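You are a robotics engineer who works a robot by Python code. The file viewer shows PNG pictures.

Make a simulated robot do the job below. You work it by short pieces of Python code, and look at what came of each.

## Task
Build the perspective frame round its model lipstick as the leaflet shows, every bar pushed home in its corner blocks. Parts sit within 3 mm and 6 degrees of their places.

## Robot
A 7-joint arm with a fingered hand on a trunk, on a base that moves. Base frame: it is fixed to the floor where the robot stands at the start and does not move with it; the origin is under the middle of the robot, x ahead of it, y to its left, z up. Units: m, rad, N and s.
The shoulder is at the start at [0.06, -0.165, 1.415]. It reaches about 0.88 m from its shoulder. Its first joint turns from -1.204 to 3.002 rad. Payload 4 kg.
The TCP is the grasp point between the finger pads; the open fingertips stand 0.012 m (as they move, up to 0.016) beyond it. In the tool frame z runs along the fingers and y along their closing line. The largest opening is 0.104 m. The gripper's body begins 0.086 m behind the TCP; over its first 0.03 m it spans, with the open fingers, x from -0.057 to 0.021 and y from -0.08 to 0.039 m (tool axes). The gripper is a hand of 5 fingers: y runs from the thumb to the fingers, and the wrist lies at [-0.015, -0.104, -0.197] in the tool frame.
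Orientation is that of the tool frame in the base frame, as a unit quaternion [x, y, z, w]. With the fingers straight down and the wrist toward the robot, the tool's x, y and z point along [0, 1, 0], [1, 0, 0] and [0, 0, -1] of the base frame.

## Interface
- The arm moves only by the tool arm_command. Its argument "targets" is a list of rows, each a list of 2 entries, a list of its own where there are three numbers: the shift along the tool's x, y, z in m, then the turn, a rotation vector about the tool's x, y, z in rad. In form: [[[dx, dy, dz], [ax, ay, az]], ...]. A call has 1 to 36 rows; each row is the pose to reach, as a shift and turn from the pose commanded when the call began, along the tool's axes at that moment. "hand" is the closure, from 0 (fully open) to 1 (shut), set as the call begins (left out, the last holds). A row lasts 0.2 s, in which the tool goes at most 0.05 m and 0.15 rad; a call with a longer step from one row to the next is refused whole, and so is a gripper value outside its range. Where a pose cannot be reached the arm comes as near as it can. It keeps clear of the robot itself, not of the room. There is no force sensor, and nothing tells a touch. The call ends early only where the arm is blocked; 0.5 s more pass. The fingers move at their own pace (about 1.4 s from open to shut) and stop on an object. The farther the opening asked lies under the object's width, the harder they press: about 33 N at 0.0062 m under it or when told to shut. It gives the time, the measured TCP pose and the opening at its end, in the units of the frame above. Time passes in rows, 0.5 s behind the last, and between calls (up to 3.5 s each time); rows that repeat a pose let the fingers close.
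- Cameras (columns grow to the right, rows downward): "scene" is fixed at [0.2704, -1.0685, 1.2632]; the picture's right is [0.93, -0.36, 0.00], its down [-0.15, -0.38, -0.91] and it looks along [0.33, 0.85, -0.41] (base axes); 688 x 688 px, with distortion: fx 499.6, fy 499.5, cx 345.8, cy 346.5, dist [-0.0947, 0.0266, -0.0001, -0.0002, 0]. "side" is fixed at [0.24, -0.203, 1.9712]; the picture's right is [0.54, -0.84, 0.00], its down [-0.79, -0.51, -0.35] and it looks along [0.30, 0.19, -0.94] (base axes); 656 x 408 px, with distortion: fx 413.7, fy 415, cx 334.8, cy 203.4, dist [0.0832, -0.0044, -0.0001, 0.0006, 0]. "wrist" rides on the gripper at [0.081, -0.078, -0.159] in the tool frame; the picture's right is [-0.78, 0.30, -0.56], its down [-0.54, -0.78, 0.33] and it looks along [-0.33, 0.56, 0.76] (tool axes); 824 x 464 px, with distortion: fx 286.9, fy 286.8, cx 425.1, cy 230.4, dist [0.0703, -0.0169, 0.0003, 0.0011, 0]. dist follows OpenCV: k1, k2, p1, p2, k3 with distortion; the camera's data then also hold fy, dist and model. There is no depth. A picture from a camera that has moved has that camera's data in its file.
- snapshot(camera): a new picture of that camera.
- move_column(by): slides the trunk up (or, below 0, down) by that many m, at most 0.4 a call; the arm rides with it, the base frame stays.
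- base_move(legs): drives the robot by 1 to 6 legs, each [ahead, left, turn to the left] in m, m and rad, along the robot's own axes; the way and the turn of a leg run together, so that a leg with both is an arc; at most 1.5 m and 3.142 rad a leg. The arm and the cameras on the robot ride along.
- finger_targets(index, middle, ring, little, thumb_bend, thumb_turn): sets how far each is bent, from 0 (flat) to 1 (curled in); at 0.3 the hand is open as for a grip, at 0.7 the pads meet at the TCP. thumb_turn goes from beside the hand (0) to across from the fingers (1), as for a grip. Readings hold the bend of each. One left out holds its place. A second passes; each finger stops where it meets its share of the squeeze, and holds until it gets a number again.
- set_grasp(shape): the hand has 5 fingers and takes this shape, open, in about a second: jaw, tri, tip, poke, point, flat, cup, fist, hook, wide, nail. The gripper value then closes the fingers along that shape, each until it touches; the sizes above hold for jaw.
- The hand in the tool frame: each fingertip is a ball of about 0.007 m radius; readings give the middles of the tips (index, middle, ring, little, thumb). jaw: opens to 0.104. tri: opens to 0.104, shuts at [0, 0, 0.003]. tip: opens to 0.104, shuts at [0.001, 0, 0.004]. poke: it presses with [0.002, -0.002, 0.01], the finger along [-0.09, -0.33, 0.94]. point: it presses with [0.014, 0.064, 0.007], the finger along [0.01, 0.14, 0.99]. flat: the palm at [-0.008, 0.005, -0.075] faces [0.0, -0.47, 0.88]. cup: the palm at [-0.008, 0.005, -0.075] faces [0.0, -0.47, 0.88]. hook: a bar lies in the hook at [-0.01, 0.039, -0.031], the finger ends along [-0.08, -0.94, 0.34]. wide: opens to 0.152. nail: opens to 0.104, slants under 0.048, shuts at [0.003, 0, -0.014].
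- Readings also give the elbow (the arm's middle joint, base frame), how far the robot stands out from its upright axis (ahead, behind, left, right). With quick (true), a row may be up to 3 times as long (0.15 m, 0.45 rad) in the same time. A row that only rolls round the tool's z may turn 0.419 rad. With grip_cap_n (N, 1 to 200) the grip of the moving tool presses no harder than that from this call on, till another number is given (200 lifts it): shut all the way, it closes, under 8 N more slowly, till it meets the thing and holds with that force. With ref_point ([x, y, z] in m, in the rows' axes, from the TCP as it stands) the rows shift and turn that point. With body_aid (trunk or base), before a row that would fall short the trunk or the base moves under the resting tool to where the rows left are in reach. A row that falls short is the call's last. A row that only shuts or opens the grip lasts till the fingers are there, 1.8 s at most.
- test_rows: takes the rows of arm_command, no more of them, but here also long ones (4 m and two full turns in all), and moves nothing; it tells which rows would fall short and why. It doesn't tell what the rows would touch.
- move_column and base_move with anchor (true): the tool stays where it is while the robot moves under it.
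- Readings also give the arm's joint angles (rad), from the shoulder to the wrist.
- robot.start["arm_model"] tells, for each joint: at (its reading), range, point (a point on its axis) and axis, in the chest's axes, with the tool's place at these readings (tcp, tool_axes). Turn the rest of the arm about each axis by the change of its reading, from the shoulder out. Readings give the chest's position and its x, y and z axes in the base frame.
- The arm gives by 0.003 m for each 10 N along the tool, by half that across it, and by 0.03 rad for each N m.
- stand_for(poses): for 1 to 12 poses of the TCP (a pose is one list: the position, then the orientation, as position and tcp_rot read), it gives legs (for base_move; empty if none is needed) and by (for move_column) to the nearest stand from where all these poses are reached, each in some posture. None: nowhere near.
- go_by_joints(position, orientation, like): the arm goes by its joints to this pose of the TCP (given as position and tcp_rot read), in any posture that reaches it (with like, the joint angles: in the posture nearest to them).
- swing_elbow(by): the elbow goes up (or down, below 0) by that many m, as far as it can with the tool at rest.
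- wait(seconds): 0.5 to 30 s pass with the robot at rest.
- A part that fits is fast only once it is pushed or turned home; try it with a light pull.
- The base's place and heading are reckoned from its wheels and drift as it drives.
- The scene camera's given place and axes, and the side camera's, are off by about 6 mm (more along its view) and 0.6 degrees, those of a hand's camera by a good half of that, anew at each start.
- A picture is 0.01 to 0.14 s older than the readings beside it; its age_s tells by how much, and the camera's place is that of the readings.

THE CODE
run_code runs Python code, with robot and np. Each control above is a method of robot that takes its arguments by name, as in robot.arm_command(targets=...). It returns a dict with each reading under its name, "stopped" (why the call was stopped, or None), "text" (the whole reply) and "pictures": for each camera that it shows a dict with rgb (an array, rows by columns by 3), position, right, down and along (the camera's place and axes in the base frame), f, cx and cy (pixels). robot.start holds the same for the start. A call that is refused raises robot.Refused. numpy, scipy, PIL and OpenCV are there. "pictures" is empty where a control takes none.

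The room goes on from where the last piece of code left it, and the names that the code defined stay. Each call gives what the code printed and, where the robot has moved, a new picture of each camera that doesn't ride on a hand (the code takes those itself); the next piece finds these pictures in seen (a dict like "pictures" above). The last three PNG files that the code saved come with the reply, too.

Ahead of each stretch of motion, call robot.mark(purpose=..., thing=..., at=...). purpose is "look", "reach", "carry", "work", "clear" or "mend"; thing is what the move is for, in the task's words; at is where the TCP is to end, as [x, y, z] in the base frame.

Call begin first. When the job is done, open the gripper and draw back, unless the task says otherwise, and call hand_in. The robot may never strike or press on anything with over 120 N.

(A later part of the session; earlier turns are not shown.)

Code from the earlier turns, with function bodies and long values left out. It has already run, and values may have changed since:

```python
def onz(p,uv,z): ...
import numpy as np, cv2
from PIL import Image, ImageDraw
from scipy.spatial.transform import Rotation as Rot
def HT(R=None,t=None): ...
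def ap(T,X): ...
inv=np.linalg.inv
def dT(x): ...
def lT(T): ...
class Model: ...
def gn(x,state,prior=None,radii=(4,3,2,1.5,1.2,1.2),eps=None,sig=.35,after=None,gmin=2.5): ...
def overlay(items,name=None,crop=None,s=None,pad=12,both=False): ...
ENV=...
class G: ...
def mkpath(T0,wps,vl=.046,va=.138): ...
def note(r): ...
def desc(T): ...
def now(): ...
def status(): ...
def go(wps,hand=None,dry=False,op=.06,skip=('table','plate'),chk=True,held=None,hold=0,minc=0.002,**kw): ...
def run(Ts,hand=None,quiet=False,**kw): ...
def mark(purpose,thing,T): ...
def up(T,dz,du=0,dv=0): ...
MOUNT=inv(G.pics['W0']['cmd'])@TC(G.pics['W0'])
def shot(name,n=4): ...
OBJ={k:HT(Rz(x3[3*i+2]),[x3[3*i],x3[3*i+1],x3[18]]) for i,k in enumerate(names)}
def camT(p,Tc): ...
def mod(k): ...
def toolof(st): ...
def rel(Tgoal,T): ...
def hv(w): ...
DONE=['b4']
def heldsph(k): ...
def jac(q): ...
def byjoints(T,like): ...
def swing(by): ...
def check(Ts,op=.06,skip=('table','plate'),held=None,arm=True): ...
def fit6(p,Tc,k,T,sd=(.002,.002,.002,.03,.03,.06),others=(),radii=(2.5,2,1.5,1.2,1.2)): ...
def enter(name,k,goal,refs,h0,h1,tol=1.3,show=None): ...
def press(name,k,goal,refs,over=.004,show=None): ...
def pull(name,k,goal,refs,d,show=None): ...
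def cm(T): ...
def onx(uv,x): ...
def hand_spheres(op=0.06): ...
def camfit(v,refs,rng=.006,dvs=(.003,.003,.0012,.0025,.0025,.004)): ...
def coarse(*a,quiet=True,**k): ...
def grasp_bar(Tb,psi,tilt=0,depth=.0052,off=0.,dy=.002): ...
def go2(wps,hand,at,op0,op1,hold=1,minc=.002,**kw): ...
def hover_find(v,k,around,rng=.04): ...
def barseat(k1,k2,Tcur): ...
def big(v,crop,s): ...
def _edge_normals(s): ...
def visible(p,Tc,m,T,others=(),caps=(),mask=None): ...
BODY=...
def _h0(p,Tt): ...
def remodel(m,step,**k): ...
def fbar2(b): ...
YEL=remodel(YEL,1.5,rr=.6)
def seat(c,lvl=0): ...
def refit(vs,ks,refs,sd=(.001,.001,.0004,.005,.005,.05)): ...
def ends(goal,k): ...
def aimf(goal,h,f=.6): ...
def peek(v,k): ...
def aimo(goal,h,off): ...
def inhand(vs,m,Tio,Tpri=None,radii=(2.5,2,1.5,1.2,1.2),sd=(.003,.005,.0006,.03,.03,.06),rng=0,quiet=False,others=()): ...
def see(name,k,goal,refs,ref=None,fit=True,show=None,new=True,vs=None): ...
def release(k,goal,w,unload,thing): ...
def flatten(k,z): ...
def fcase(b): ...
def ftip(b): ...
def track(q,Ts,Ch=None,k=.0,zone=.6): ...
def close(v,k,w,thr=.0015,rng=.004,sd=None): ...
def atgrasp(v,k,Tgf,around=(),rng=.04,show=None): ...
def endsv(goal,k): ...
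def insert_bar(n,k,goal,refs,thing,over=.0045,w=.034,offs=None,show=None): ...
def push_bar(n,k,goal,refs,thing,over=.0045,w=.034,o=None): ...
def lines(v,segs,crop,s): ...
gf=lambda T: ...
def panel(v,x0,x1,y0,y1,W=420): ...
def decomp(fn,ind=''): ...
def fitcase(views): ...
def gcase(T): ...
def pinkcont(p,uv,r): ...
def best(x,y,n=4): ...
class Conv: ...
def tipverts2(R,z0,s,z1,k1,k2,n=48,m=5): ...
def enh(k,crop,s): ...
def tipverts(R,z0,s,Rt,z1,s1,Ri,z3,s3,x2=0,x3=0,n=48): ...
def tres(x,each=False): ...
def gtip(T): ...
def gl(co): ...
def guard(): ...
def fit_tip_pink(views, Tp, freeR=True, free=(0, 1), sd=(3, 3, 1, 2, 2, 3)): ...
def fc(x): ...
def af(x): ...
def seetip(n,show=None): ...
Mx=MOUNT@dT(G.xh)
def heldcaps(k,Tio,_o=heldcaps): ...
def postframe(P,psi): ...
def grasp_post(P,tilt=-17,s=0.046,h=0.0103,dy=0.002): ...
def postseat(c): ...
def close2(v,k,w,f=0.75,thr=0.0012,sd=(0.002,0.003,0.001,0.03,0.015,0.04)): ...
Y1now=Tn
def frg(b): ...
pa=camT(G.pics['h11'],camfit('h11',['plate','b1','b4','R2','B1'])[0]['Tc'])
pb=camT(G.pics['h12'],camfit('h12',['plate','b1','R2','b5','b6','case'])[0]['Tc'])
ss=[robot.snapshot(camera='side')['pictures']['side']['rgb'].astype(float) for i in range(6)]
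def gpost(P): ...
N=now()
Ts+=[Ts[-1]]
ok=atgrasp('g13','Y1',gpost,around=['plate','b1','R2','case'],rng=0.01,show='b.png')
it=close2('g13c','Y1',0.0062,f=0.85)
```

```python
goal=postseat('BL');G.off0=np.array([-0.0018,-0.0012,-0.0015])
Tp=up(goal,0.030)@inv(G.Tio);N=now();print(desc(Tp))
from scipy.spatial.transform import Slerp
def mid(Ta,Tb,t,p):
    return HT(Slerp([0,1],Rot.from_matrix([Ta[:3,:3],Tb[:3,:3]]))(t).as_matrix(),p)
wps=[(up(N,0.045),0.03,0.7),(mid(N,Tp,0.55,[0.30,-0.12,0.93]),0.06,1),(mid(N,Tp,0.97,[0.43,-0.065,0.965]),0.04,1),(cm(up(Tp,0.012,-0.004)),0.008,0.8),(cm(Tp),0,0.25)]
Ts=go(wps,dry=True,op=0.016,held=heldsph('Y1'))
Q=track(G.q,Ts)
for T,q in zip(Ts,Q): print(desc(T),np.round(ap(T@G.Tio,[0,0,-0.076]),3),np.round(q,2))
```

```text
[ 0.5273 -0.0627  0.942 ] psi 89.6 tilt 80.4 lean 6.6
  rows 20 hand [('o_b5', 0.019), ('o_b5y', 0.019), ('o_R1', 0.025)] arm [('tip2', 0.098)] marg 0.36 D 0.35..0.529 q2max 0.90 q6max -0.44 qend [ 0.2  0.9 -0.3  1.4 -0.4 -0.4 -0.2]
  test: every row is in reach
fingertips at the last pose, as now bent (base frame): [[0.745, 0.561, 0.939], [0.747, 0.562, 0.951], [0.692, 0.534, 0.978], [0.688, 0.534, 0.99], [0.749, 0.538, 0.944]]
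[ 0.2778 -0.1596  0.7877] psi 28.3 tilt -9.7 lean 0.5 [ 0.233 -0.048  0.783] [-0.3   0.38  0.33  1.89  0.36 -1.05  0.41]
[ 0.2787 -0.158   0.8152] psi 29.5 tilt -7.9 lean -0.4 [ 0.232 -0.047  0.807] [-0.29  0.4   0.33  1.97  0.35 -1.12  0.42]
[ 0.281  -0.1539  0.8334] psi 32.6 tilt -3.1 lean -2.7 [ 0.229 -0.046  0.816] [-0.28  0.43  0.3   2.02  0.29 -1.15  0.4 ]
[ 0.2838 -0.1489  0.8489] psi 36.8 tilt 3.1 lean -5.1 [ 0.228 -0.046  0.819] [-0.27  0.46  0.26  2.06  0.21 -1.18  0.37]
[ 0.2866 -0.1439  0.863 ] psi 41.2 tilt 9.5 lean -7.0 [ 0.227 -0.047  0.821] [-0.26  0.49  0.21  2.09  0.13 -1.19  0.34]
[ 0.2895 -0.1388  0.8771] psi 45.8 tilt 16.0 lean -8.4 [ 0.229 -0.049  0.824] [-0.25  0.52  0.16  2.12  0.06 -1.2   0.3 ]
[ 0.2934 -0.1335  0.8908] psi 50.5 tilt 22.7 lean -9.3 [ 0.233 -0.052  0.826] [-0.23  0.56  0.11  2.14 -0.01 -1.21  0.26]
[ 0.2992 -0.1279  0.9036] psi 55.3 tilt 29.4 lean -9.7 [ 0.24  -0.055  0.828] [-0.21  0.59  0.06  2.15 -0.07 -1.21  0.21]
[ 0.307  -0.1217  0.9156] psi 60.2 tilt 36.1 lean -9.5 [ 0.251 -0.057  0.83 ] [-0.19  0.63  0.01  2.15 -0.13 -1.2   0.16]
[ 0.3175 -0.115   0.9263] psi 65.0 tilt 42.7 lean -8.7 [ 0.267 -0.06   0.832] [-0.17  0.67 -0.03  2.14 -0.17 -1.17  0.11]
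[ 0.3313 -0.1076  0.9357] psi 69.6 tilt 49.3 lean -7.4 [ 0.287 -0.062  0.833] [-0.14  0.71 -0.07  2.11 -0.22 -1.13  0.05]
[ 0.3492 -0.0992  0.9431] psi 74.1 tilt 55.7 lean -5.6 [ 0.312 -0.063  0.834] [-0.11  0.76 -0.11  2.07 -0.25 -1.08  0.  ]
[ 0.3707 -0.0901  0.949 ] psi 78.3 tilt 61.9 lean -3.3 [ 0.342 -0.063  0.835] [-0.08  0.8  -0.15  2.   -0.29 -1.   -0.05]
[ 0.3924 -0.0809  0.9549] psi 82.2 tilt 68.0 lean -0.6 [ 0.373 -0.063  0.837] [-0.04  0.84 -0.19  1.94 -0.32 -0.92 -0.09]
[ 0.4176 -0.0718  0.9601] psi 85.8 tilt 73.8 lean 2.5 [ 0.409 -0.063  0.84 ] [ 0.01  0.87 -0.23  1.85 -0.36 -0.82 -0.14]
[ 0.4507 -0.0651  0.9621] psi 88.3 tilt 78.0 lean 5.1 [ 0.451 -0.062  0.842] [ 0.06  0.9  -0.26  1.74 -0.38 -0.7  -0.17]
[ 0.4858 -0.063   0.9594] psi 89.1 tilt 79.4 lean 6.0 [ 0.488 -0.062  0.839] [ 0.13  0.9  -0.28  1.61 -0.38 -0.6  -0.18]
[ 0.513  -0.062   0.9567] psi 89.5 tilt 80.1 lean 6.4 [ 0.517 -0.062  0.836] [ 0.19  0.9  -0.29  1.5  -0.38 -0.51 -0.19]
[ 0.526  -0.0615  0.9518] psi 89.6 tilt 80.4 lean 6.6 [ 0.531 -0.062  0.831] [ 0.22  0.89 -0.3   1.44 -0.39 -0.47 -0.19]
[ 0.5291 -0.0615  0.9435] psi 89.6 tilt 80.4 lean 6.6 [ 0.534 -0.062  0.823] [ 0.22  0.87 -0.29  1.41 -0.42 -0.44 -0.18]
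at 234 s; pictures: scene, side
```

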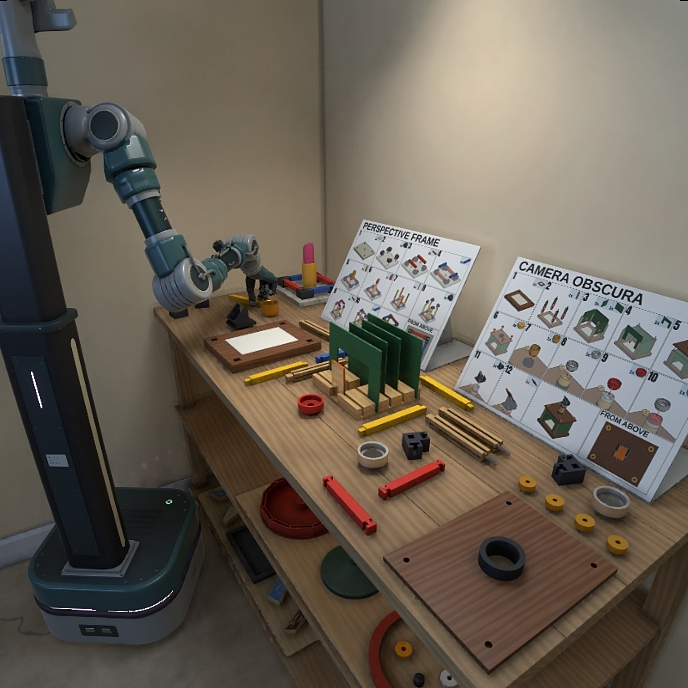

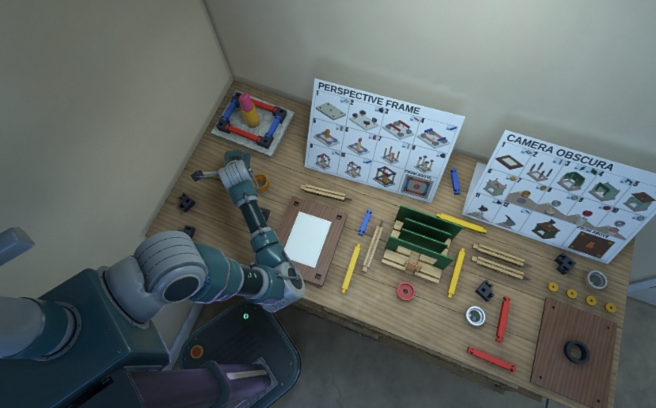

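```python
mark('carry','yellow post',goal@inv(G.Tio))
go(wps,op=0.016,held=heldsph('Y1'),hold=2)
refs=['plate','b1','b4','b5','b6','R1','R2','B1','B2','case']
p=shot('e1');Image.fromarray(p['rgb']).resize((1648,928),Image.BICUBIC).save('c.png')
G.Tio0=G.Tio.copy()
overlay([dict(p=p,Tc=Mx,m=YEL,T=G.Tio)],'a.png',s=3,pad=30,both=True);print(np.array(G.r['fingertips']))
```

```text
rows 22 hand [('o_b5', 0.019), ('o_b5y', 0.019), ('o_R1', 0.025)] arm [('tip2', 0.098)] marg 0.36 D 0.35..0.529 q2max 0.90 q6max -0.44 qend [ 0.2  0.9 -0.3  1.4 -0.4 -0.4 -0.2]
t239.8 [ 0.5292 -0.0631  0.9452] psi 89.6 tilt 80.3 lean 6.6 | err mm [ 0.1 -1.6  1.7] deg [-0.01  0.05 -0.06] | w 0.0106 q [ 0.21  0.87 -0.28  1.43 -0.41 -0.45 -0.19] elb [ 0.17 -0.43  1.05] zc 1.265 
[[ 0.009   0.0106  0.0029]
 [-0.0095  0.0115  0.0031]
 [-0.0252 -0.0048 -0.0654]
 [-0.0365 -0.0063 -0.0697]
 [-0.0003 -0.0141  0.0018]]
at 240 s; pictures: scene, side, c.png, a.png
```

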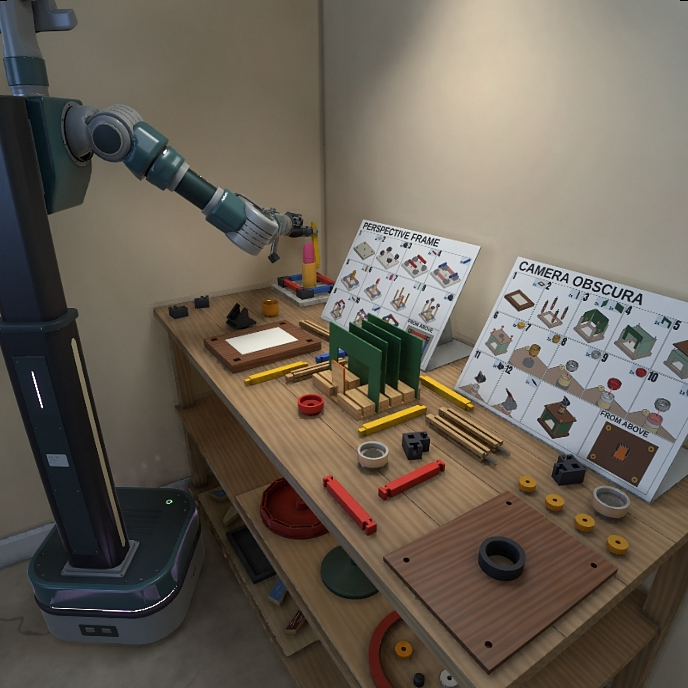

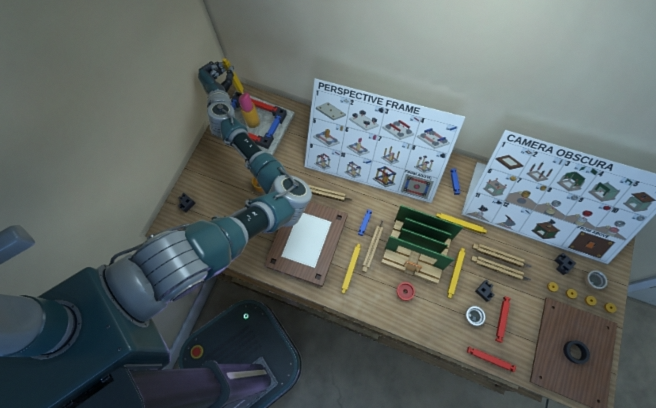

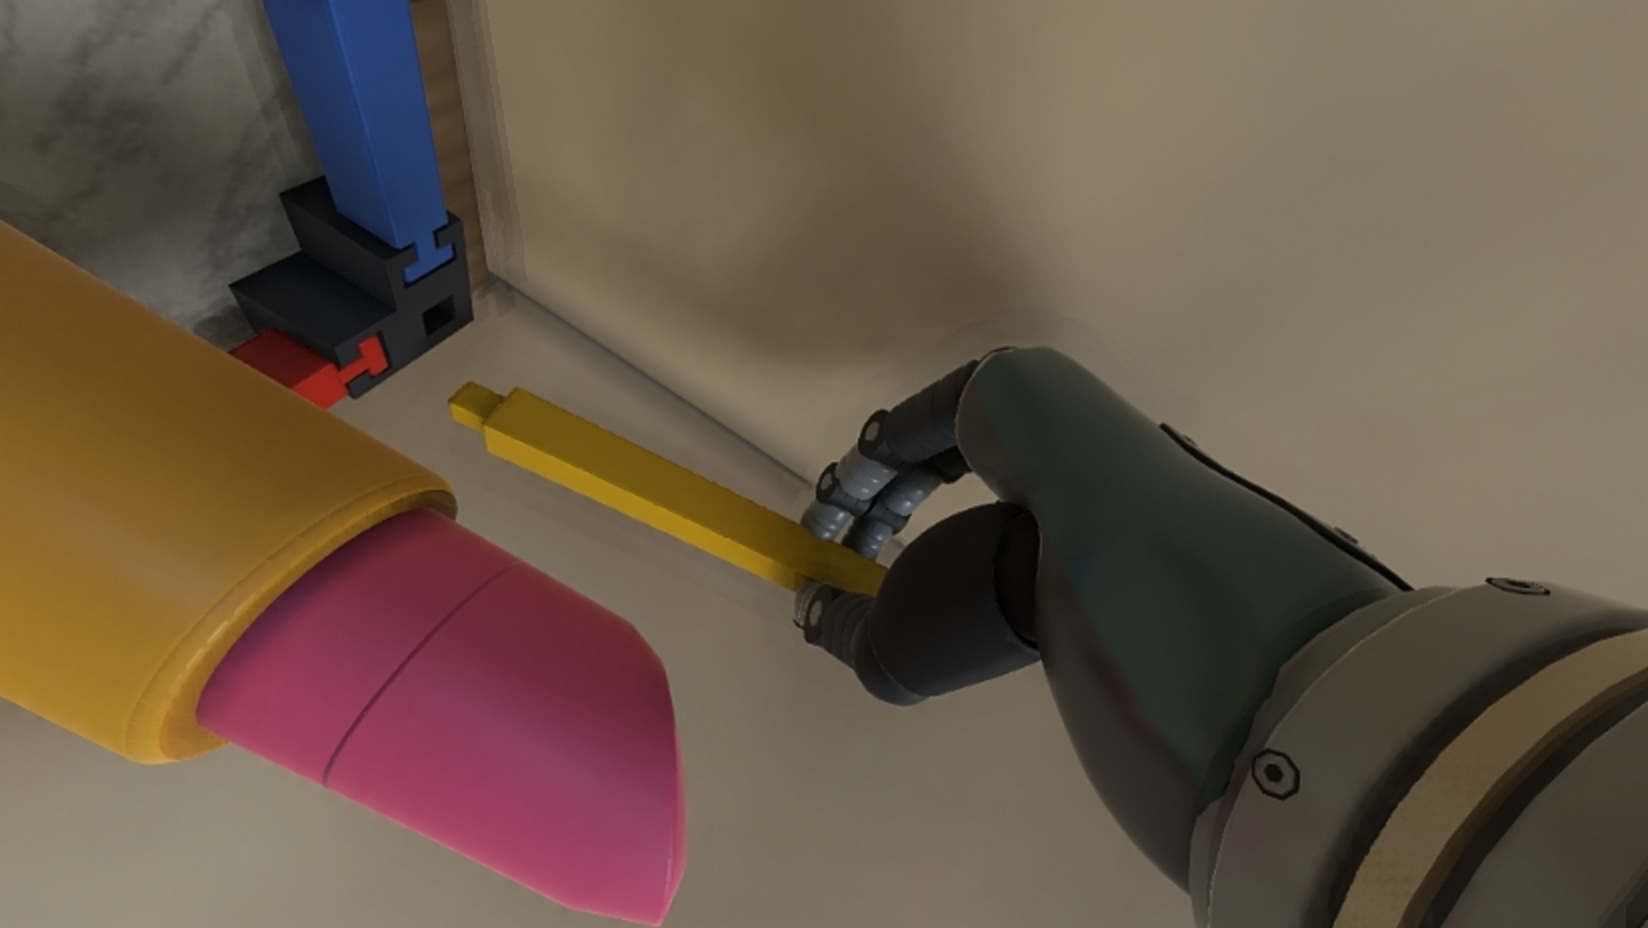

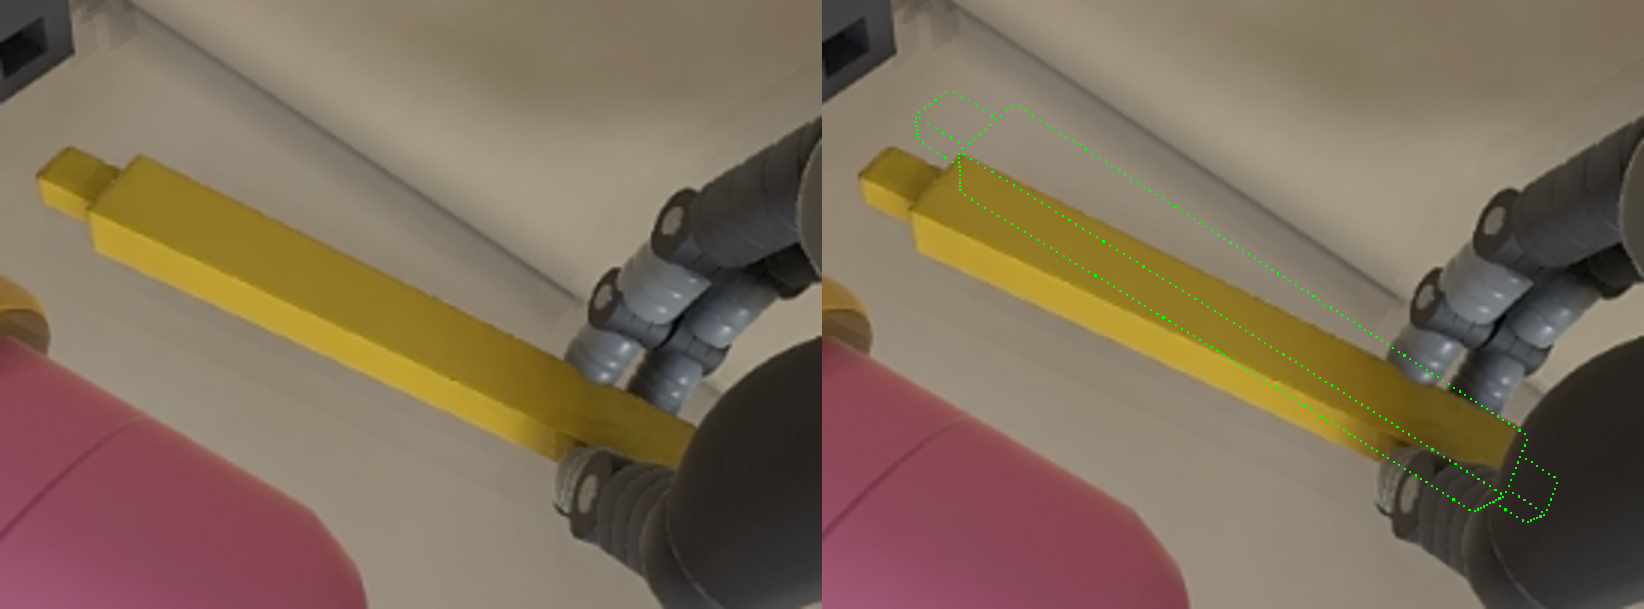

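```python
def fitpost(vs,Tio,Tpri,sd=(0.001,0.0015,0.002,0.15,0.05,0.04),search=10,others=(),radii=(2.5,2,1.5,1.2,1.2)):
    # prior in the post's own axes, about the grip point
    if isinstance(vs,str): vs=[vs]
    Mx=MOUNT@dT(G.xh);base=[dict(p=G.pics[v],Tc=Mx,m=YEL,caps=_h0(G.pics[v],np.eye(4)),mask=BODY,others=others if i==0 else ()) for i,v in enumerate(vs)]
    if search: Tio=coarse([dict(base[0],T=Tio)],(0,0,0),0.003,search,0.001,0.5)@Tio
    g=HT(None,[0,0,ap(inv(Tpri),[0,0,0.0035])[2]])
    W=lambda x:Tpri@g@dT(x)@inv(g)
    f=lambda x:[dict(b,T=W(x)) for b in base]
    x,info=gn(lT(inv(g)@inv(Tpri)@Tio@g),f,prior=lambda x:x/np.array(sd),radii=radii,gmin=1.2)
    G.ih=info;G.px=x
    return W(x),f(x)
def seepost(n,k,goal,refs,search=3,show=None,new=True,sd=(0.001,0.0015,0.002,0.15,0.05,0.04)):
    p=shot(n) if new else G.pics[n]
    p['held']=heldcaps(k,G.Tio)
    st=camfit(n,refs);G.Tt=toolof(st);G.st=st;ci=dict(G.info)
    ot=[(mod(j),inv(G.Tt)@OBJ[j]) for j in DONE if j!=k]
    G.Tio,it=fitpost(n,G.Tio,G.Tpri,sd,search,ot)
    R=HT(None,[0,0,-0.0763]);G.off=rel(goal@R,G.Tt@G.Tio@R);G.tc=rel(inv(p['TB'])@p['cmd'],G.Tt)[0]
    print(' ',n,'foot-goal',*G.off,'| tool-cmd',G.tc,'| in hand',np.round(G.px[:3]*1000,1),np.round(np.degrees(G.px[3:]),1),'sd',np.round(np.degrees(G.ih['sd'][3:]),2),'%d/%d'%(G.ih['inl'],G.ih['N']),'cam %d/%d'%(ci['inl'],ci['N']))
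    if show: overlay([dict(s) for s in st]+[dict(p=p,Tc=st[0]['Tc'],m=YEL,T=G.Tt@G.Tio,caps=_h0(p,G.Tt),mask=BODY,others=[(mod(j),OBJ[j]) for j in DONE if j!=k])],show,crop=G.crop,s=G.cs,both=True)
    return st
G.Tio=coarse([dict(p=p,Tc=Mx,m=YEL,T=G.Tio0,caps=_h0(p,np.eye(4)),mask=BODY)],(0,0,0),0.004,12,0.001,0.5)@G.Tio0
G.crop=(110,70,450,320);G.cs=2.5
st=seepost('e1','Y1',goal,refs,search=0,show='a.png',new=False)
print(G.info['sd'])
```

```text
e1 foot-goal [  4.89 -16.75  31.84] [-6.69 -1.68  0.01] | tool-cmd [-0.92 -2.59  0.08] | in hand [ 0.7  0.9 -1. ] [ 0.2 -1.3 -2.9] sd [0.24 0.52 0.26] 252/266 cam 407/641
[0.0002 0.0001 0.0001 0.0009 0.0008 0.0009]
at 240 s; pictures: a.png
```

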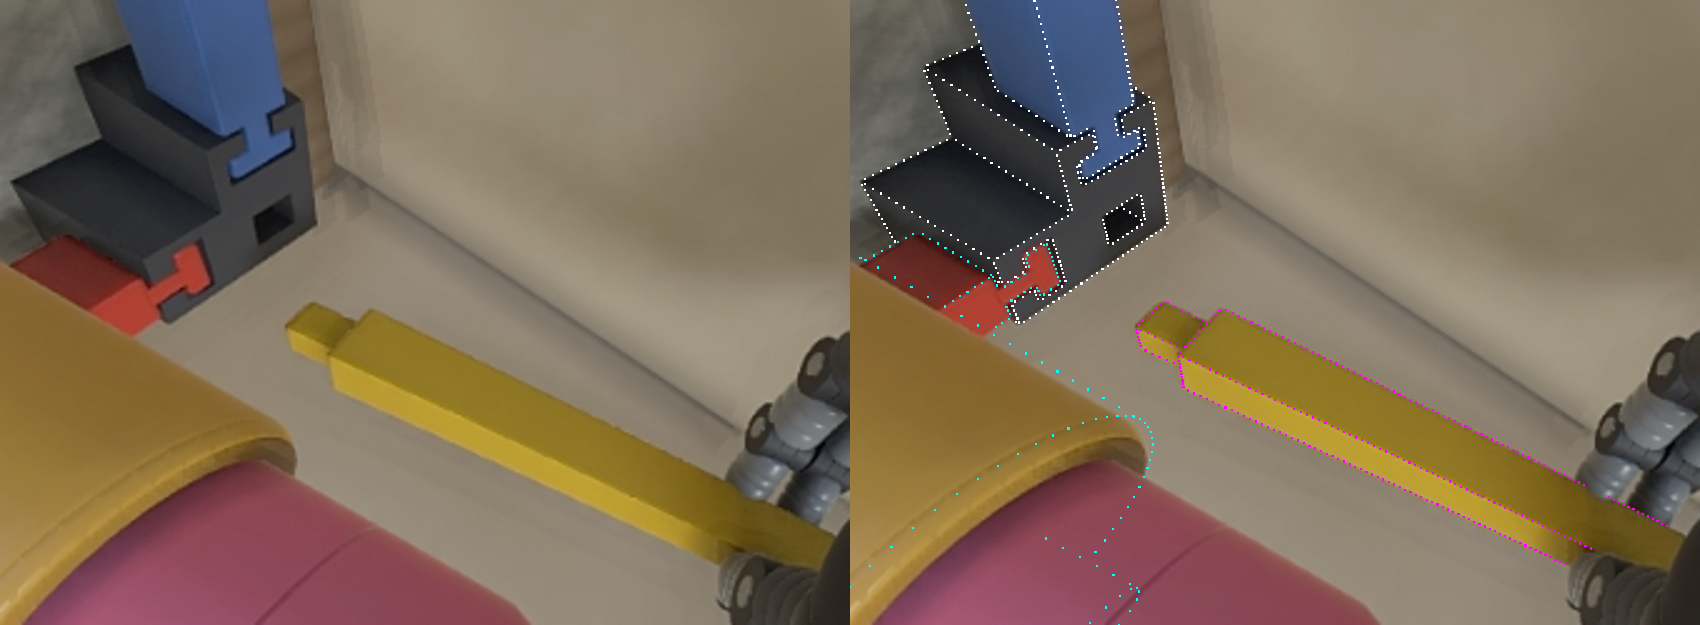

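```python
refs=['plate','b1','b4','b5','b6','R1','R2','B1','B2']
st=seepost('e1','Y1',goal,refs,search=0,new=False)
offs=[G.tc.copy(),np.array([-1.5,-1.5,-1.2])]
A=aimo(goal,0.0162,np.mean(offs,0));print(desc(A))
go([(A,0,0.3)],op=0.016,held=heldsph('Y1')[3:],hold=1)
st=seepost('e2','Y1',goal,refs,show='a.png')
```

```text
e1 foot-goal [  4.94 -16.74  31.79] [-6.65 -1.76 -0.06] | tool-cmd [-1.04 -2.67  0.03] | in hand [ 0.7  0.9 -1. ] [ 0.2 -1.3 -2.9] sd [0.24 0.52 0.26] 252/266 cam 396/614
[ 0.5281 -0.0594  0.9297] psi 89.8 tilt 78.6 lean -0.0
  rows 5 hand [('wallL', 0.028), ('tip2', 0.028), ('tip', 0.031)] arm [('tip2', 0.092)] marg 1.11 D 0.53..0.537 q2max 0.84 q6max -0.34 qend [ 0.2  0.8 -0.2  1.4 -0.5 -0.3 -0.1]
t240.8 [ 0.5283 -0.0616  0.9304] psi 89.7 tilt 78.5 lean 0.3 | err mm [ 0.2 -2.2  0.7] deg [-0.37  0.08 -0.09] | w 0.0106 q [ 0.18  0.77 -0.16  1.38 -0.53 -0.34 -0.1 ] elb [ 0.14 -0.42  1.02] zc 1.265 
  (weak fit 710 498 378 )
  e2 foot-goal [ 4.72 15.3  16.1 ] [ 7.45 -1.49 -1.99] | tool-cmd [-0.69 -2.86 -1.29] | in hand [ 1.4  1.5 -1.4] [ 8.1 -2.6 -4.5] sd [0.28 0.53 0.28] 254/267 cam 378/710
at 241 s; pictures: scene, side, a.png
```

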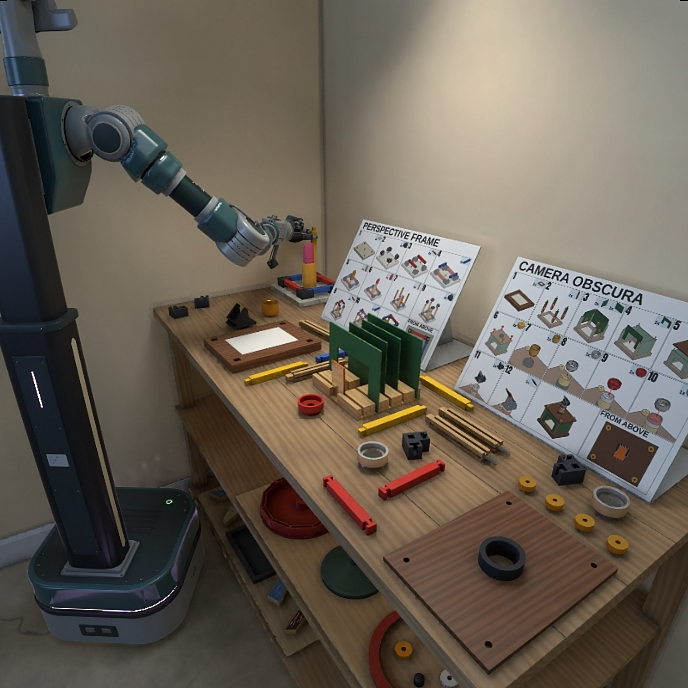

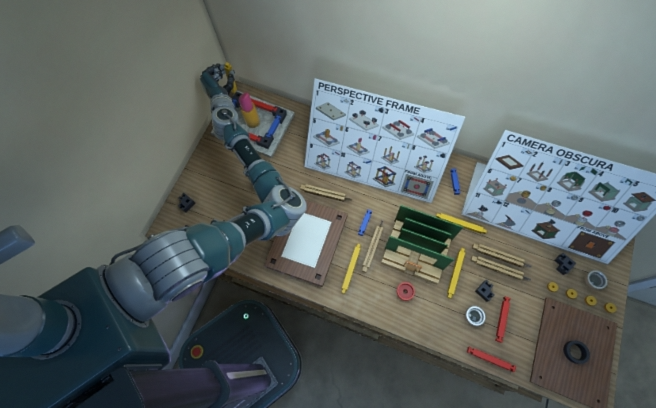

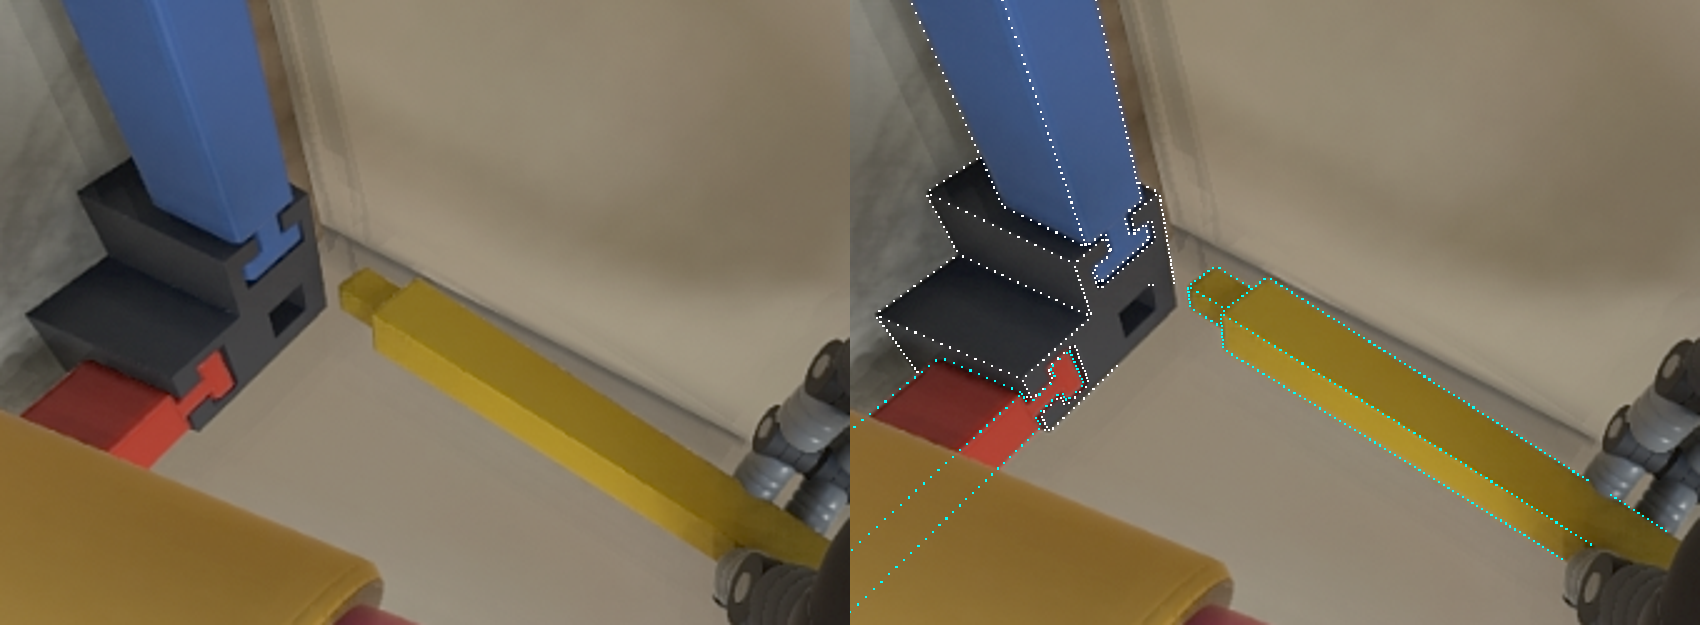

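```python
def watch(n,pre):
    for i in range(n):
        if i: note(robot.wait(seconds=0.5))
        p=shot(pre+str(i),n=1);ot=[(mod(j),inv(G.Tt)@OBJ[j]) for j in DONE]
        G.Tio,it=fitpost(pre+str(i),G.Tio,G.Tpri,search=10,others=ot);t=np.array(G.r['fingertips'])*1000
        print('t%.1f'%G.r['t'],np.round(G.px[:3]*1000,1),np.round(np.degrees(G.px[3:]),1),G.ih['inl'],'w',G.r['gripper_width'],t[0],t[1],t[4],G.r['bend'])
watch(6,'ew')
for L in G.log[-45:]:
    if L[4]<0.013: print(L[0],L[4],np.array(L[6])[[0,1,4],:2].ravel()*1000)
```

```text
t240.8 [ 1.4  1.5 -1.5] [ 8.1 -2.7 -4.5] 254 w 0.0106 [ 6.7 11.7  4.2] [-10.8  10.3   2.7] [  1.4 -13.9   2. ] [0.66, 0.69, 1.0, 1.0, 0.64, 1.0]
t241.3 [ 1.3  1.4 -1.9] [ 6.6 -2.5 -4.3] 254 w 0.0106 [ 6.7 11.7  4.2] [-9.  10.2  3.5] [  1.4 -13.9   2. ] [0.66, 0.68, 1.0, 1.0, 0.64, 1.0]
t241.8 [ 1.3  1.4 -1.1] [ 5.7 -2.8 -4.6] 256 w 0.0111 [ 6.7 11.7  4.2] [-10.5  10.5   2.9] [ -0.2 -14.7   2.2] [0.66, 0.68, 1.0, 1.0, 0.64, 1.0]
t242.3 [ 1.2  1.4 -0.9] [ 5.8 -2.9 -4.7] 254 w 0.0111 [ 6.7 11.7  4.2] [-11.1  10.    2.3] [  0.3 -12.8   2.1] [0.66, 0.68, 1.0, 1.0, 0.64, 1.0]
t242.8 [ 1.2  1.4 -0.6] [ 5.3 -2.6 -4.6] 258 w 0.011 [ 6.7 11.7  4.2] [-10.7  11.2   3. ] [ -1.6 -12.9   1.8] [0.66, 0.68, 1.0, 1.0, 0.64, 1.0]
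t243.4 [ 1.1  1.1 -0.2] [ 3.1 -2.3 -4.7] 258 w 0.0108 [ 6.7 11.7  4.2] [-10.7  11.2   3. ] [ -0.7 -13.8   2.2] [0.67, 0.68, 1.0, 1.0, 0.64, 1.0]
162.2 0.0092 [ 10.3   9.6  -8.6  12.4   0.4 -12.5]
164.4 0.0105 [  9.2  10.3  -8.4  10.9  -0.7 -14.1]
165.5 0.0105 [  9.2  10.3  -8.4  10.9  -0.7 -14.1]
167.4 0.0107 [  9.2  10.3  -8.   10.6  -0.7 -14.1]
169.3 0.011 [  6.3  11.1  -8.   10.6  -0.3 -13.4]
179.8 0.0095 [  9.3  11.  -11.4  11.6  -0.6 -13.6]
184.1 0.0105 [  9.3  11.   -7.8  11.8  -0.3 -14.4]
185.0 0.0103 [  7.6  11.2  -8.4  11.   -0.3 -14.4]
186.6 0.0104 [  7.6  11.2  -8.4  11.   -0.4 -14.2]
188.5 0.0105 [  8.9  10.7  -9.4  11.3  -0.4 -14.2]
229.3 0.0107 [ 9.5  9.6 -7.  14.  -4.9 -9.9]
234.3 0.0123 [  2.2  12.1  -9.5  11.5  -0.3 -12.9]
239.8 0.0106 [  9.   10.6  -9.5  11.5  -0.3 -14.1]
240.8 0.0106 [  6.7  11.7 -10.8  10.3   1.4 -13.9]
241.3 0.0106 [  6.7  11.7  -9.   10.2   1.4 -13.9]
241.8 0.0111 [  6.7  11.7 -10.5  10.5  -0.2 -14.7]
242.3 0.0111 [  6.7  11.7 -11.1  10.    0.3 -12.8]
242.8 0.011 [  6.7  11.7 -10.7  11.2  -1.6 -12.9]
243.4 0.0108 [  6.7  11.7 -10.7  11.2  -0.7 -13.8]
at 243 s; pictures: scene, side
```

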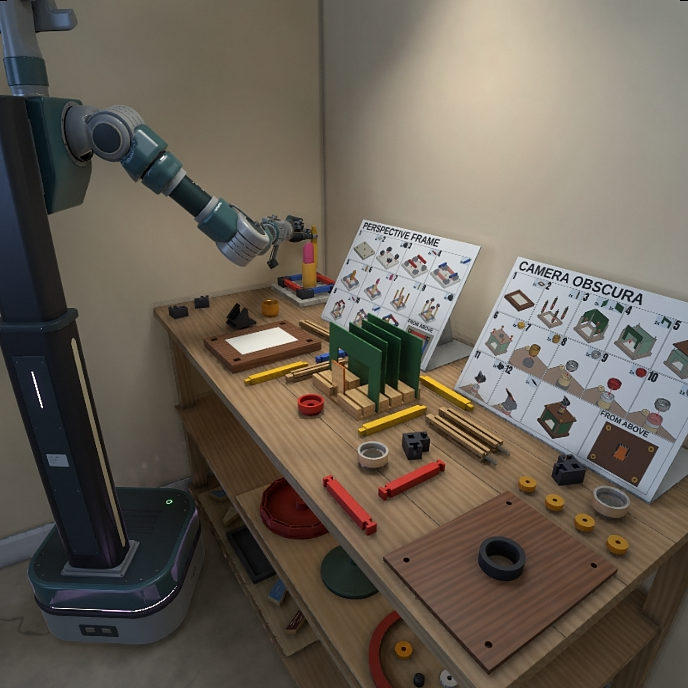

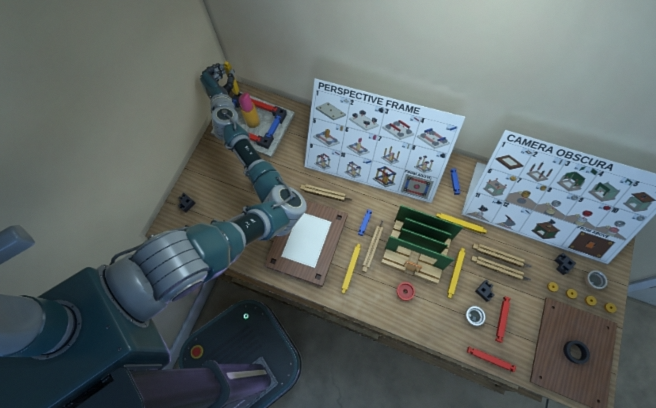

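```python
run([now()],hand=hv(0.0118))
watch(5,'ex')
```

```text
t244.0 [ 0.5284 -0.0617  0.9307] psi 89.7 tilt 78.6 lean 0.3 | err mm [ 0.3 -2.3  1. ] deg [-0.38 -0.01 -0.09] | w 0.0138 q [ 0.18  0.77 -0.16  1.38 -0.53 -0.34 -0.11] elb [ 0.14 -0.42  1.02] zc 1.265 
t244.0 [ 1.2  0.4 -0.2] [ 2.  -0.7 -3.7] 255 w 0.0138 [ 6.4 13.   3.7] [-11.   12.5   4.1] [ -2.1 -16.1   3.7] [0.66, 0.66, 1.0, 1.0, 0.64, 1.0]
t244.5 [ 1.1  1.4 -1.7] [ 2.1 -0.7 -4. ] 254 w 0.0124 [ 7.8 13.2  3.7] [-8.7 11.5  4. ] [  0.6 -14.2   2.3] [0.66, 0.66, 0.97, 0.98, 0.65, 1.0]
t245.0 [ 1.   0.8 -1.4] [ 0.8 -0.1 -2.6] 257 w 0.0124 [ 7.4 11.8  4.6] [-8.7 11.5  4. ] [  0.4 -15.6   3.6] [0.67, 0.67, 1.0, 1.0, 0.65, 1.0]
t245.5 [ 1.1  0.9 -2.3] [ 2.9 -1.6 -4.1] 266 w 0.0112 [ 8.1 13.1  3.5] [-8.7 11.5  4. ] [  0.5 -15.2   2.9] [0.65, 0.66, 1.0, 1.0, 0.65, 1.0]
t246.1 [ 0.9  1.  -2.3] [ 2.7 -1.2 -3.3] 256 w 0.0129 [ 9.4 12.9  5.4] [-8.7 11.5  4. ] [  0.1 -14.3   3.1] [0.65, 0.66, 0.98, 0.99, 0.65, 1.0]
at 246 s; pictures: scene, side
```

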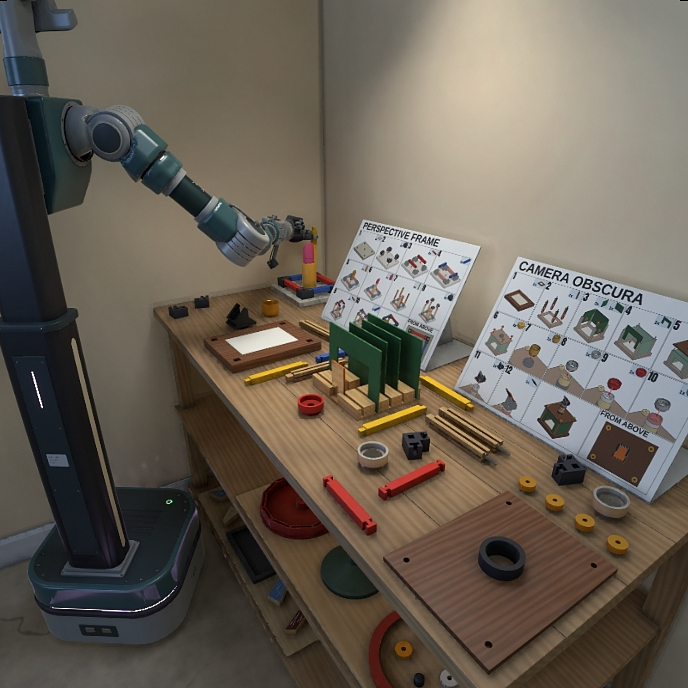

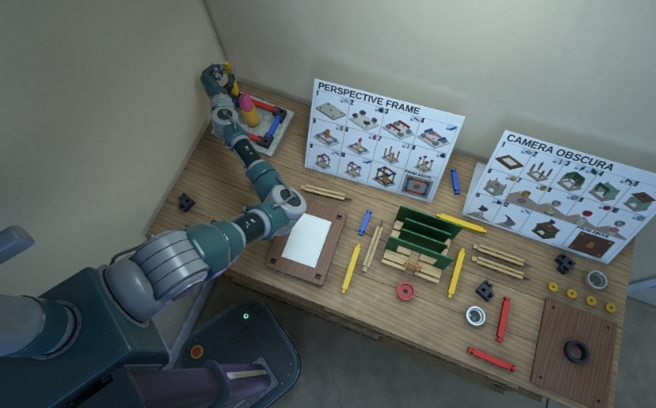

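```python
r=robot.finger_targets(index=0.67,middle=0.67,thumb_bend=0.66);note(r);status();print(r['shape'])
watch(5,'ey')
```

```text
t247.3 [ 0.5284 -0.0617  0.9307] psi 89.7 tilt 78.7 lean 0.4 | err mm [ 0.3 -2.3  1. ] deg [-0.39 -0.08 -0.08] | w 0.0146 q [ 0.18  0.77 -0.16  1.38 -0.53 -0.34 -0.11] elb [ 0.14 -0.42  1.02] zc 1.265 
fingers
t247.3 [ 1.1  1.  -0.9] [ 2.1 -1.8 -2.1] 254 w 0.0146 [ 7.7 12.7  4.1] [-10.3  13.    4.2] [  0.1 -14.3   3.1] [0.65, 0.66, 1.0, 1.0, 0.65, 1.0]
t247.9 [ 1.4  0.8 -1.5] [ 4.8 -1.5 -4.7] 256 w 0.0126 [ 7.5 11.6  3.8] [-11.4  11.1   4.7] [  0.1 -14.3   3.1] [0.66, 0.67, 1.0, 1.0, 0.65, 1.0]
t248.4 [ 1.9  0.6 -0.1] [ 3.7 -4.2  1.2] 259 w 0.0126 [ 4.1 12.6  4.4] [-11.8  12.4   3.8] [ -1.2 -16.1   4.6] [0.66, 0.67, 1.0, 1.0, 0.68, 1.0]
t248.9 [ 1.5  1.  -0.4] [ 0.8 -1.8 -1.9] 249 w 0.0135 [ 6.3 12.9  4.7] [-10.9  12.9   3.7] [ -1.2 -16.1   4.6] [0.65, 0.66, 1.0, 1.0, 0.67, 1.0]
t249.4 [ 1.5 -0.7 -1.3] [ 4.3 -2.2 -4.5] 256 w 0.0128 [ 6.  10.9  4.9] [-10.8   8.4   3.9] [  0.2 -16.    3.2] [0.66, 0.68, 1.0, 1.0, 0.64, 1.0]
at 249 s; pictures: scene, side
```

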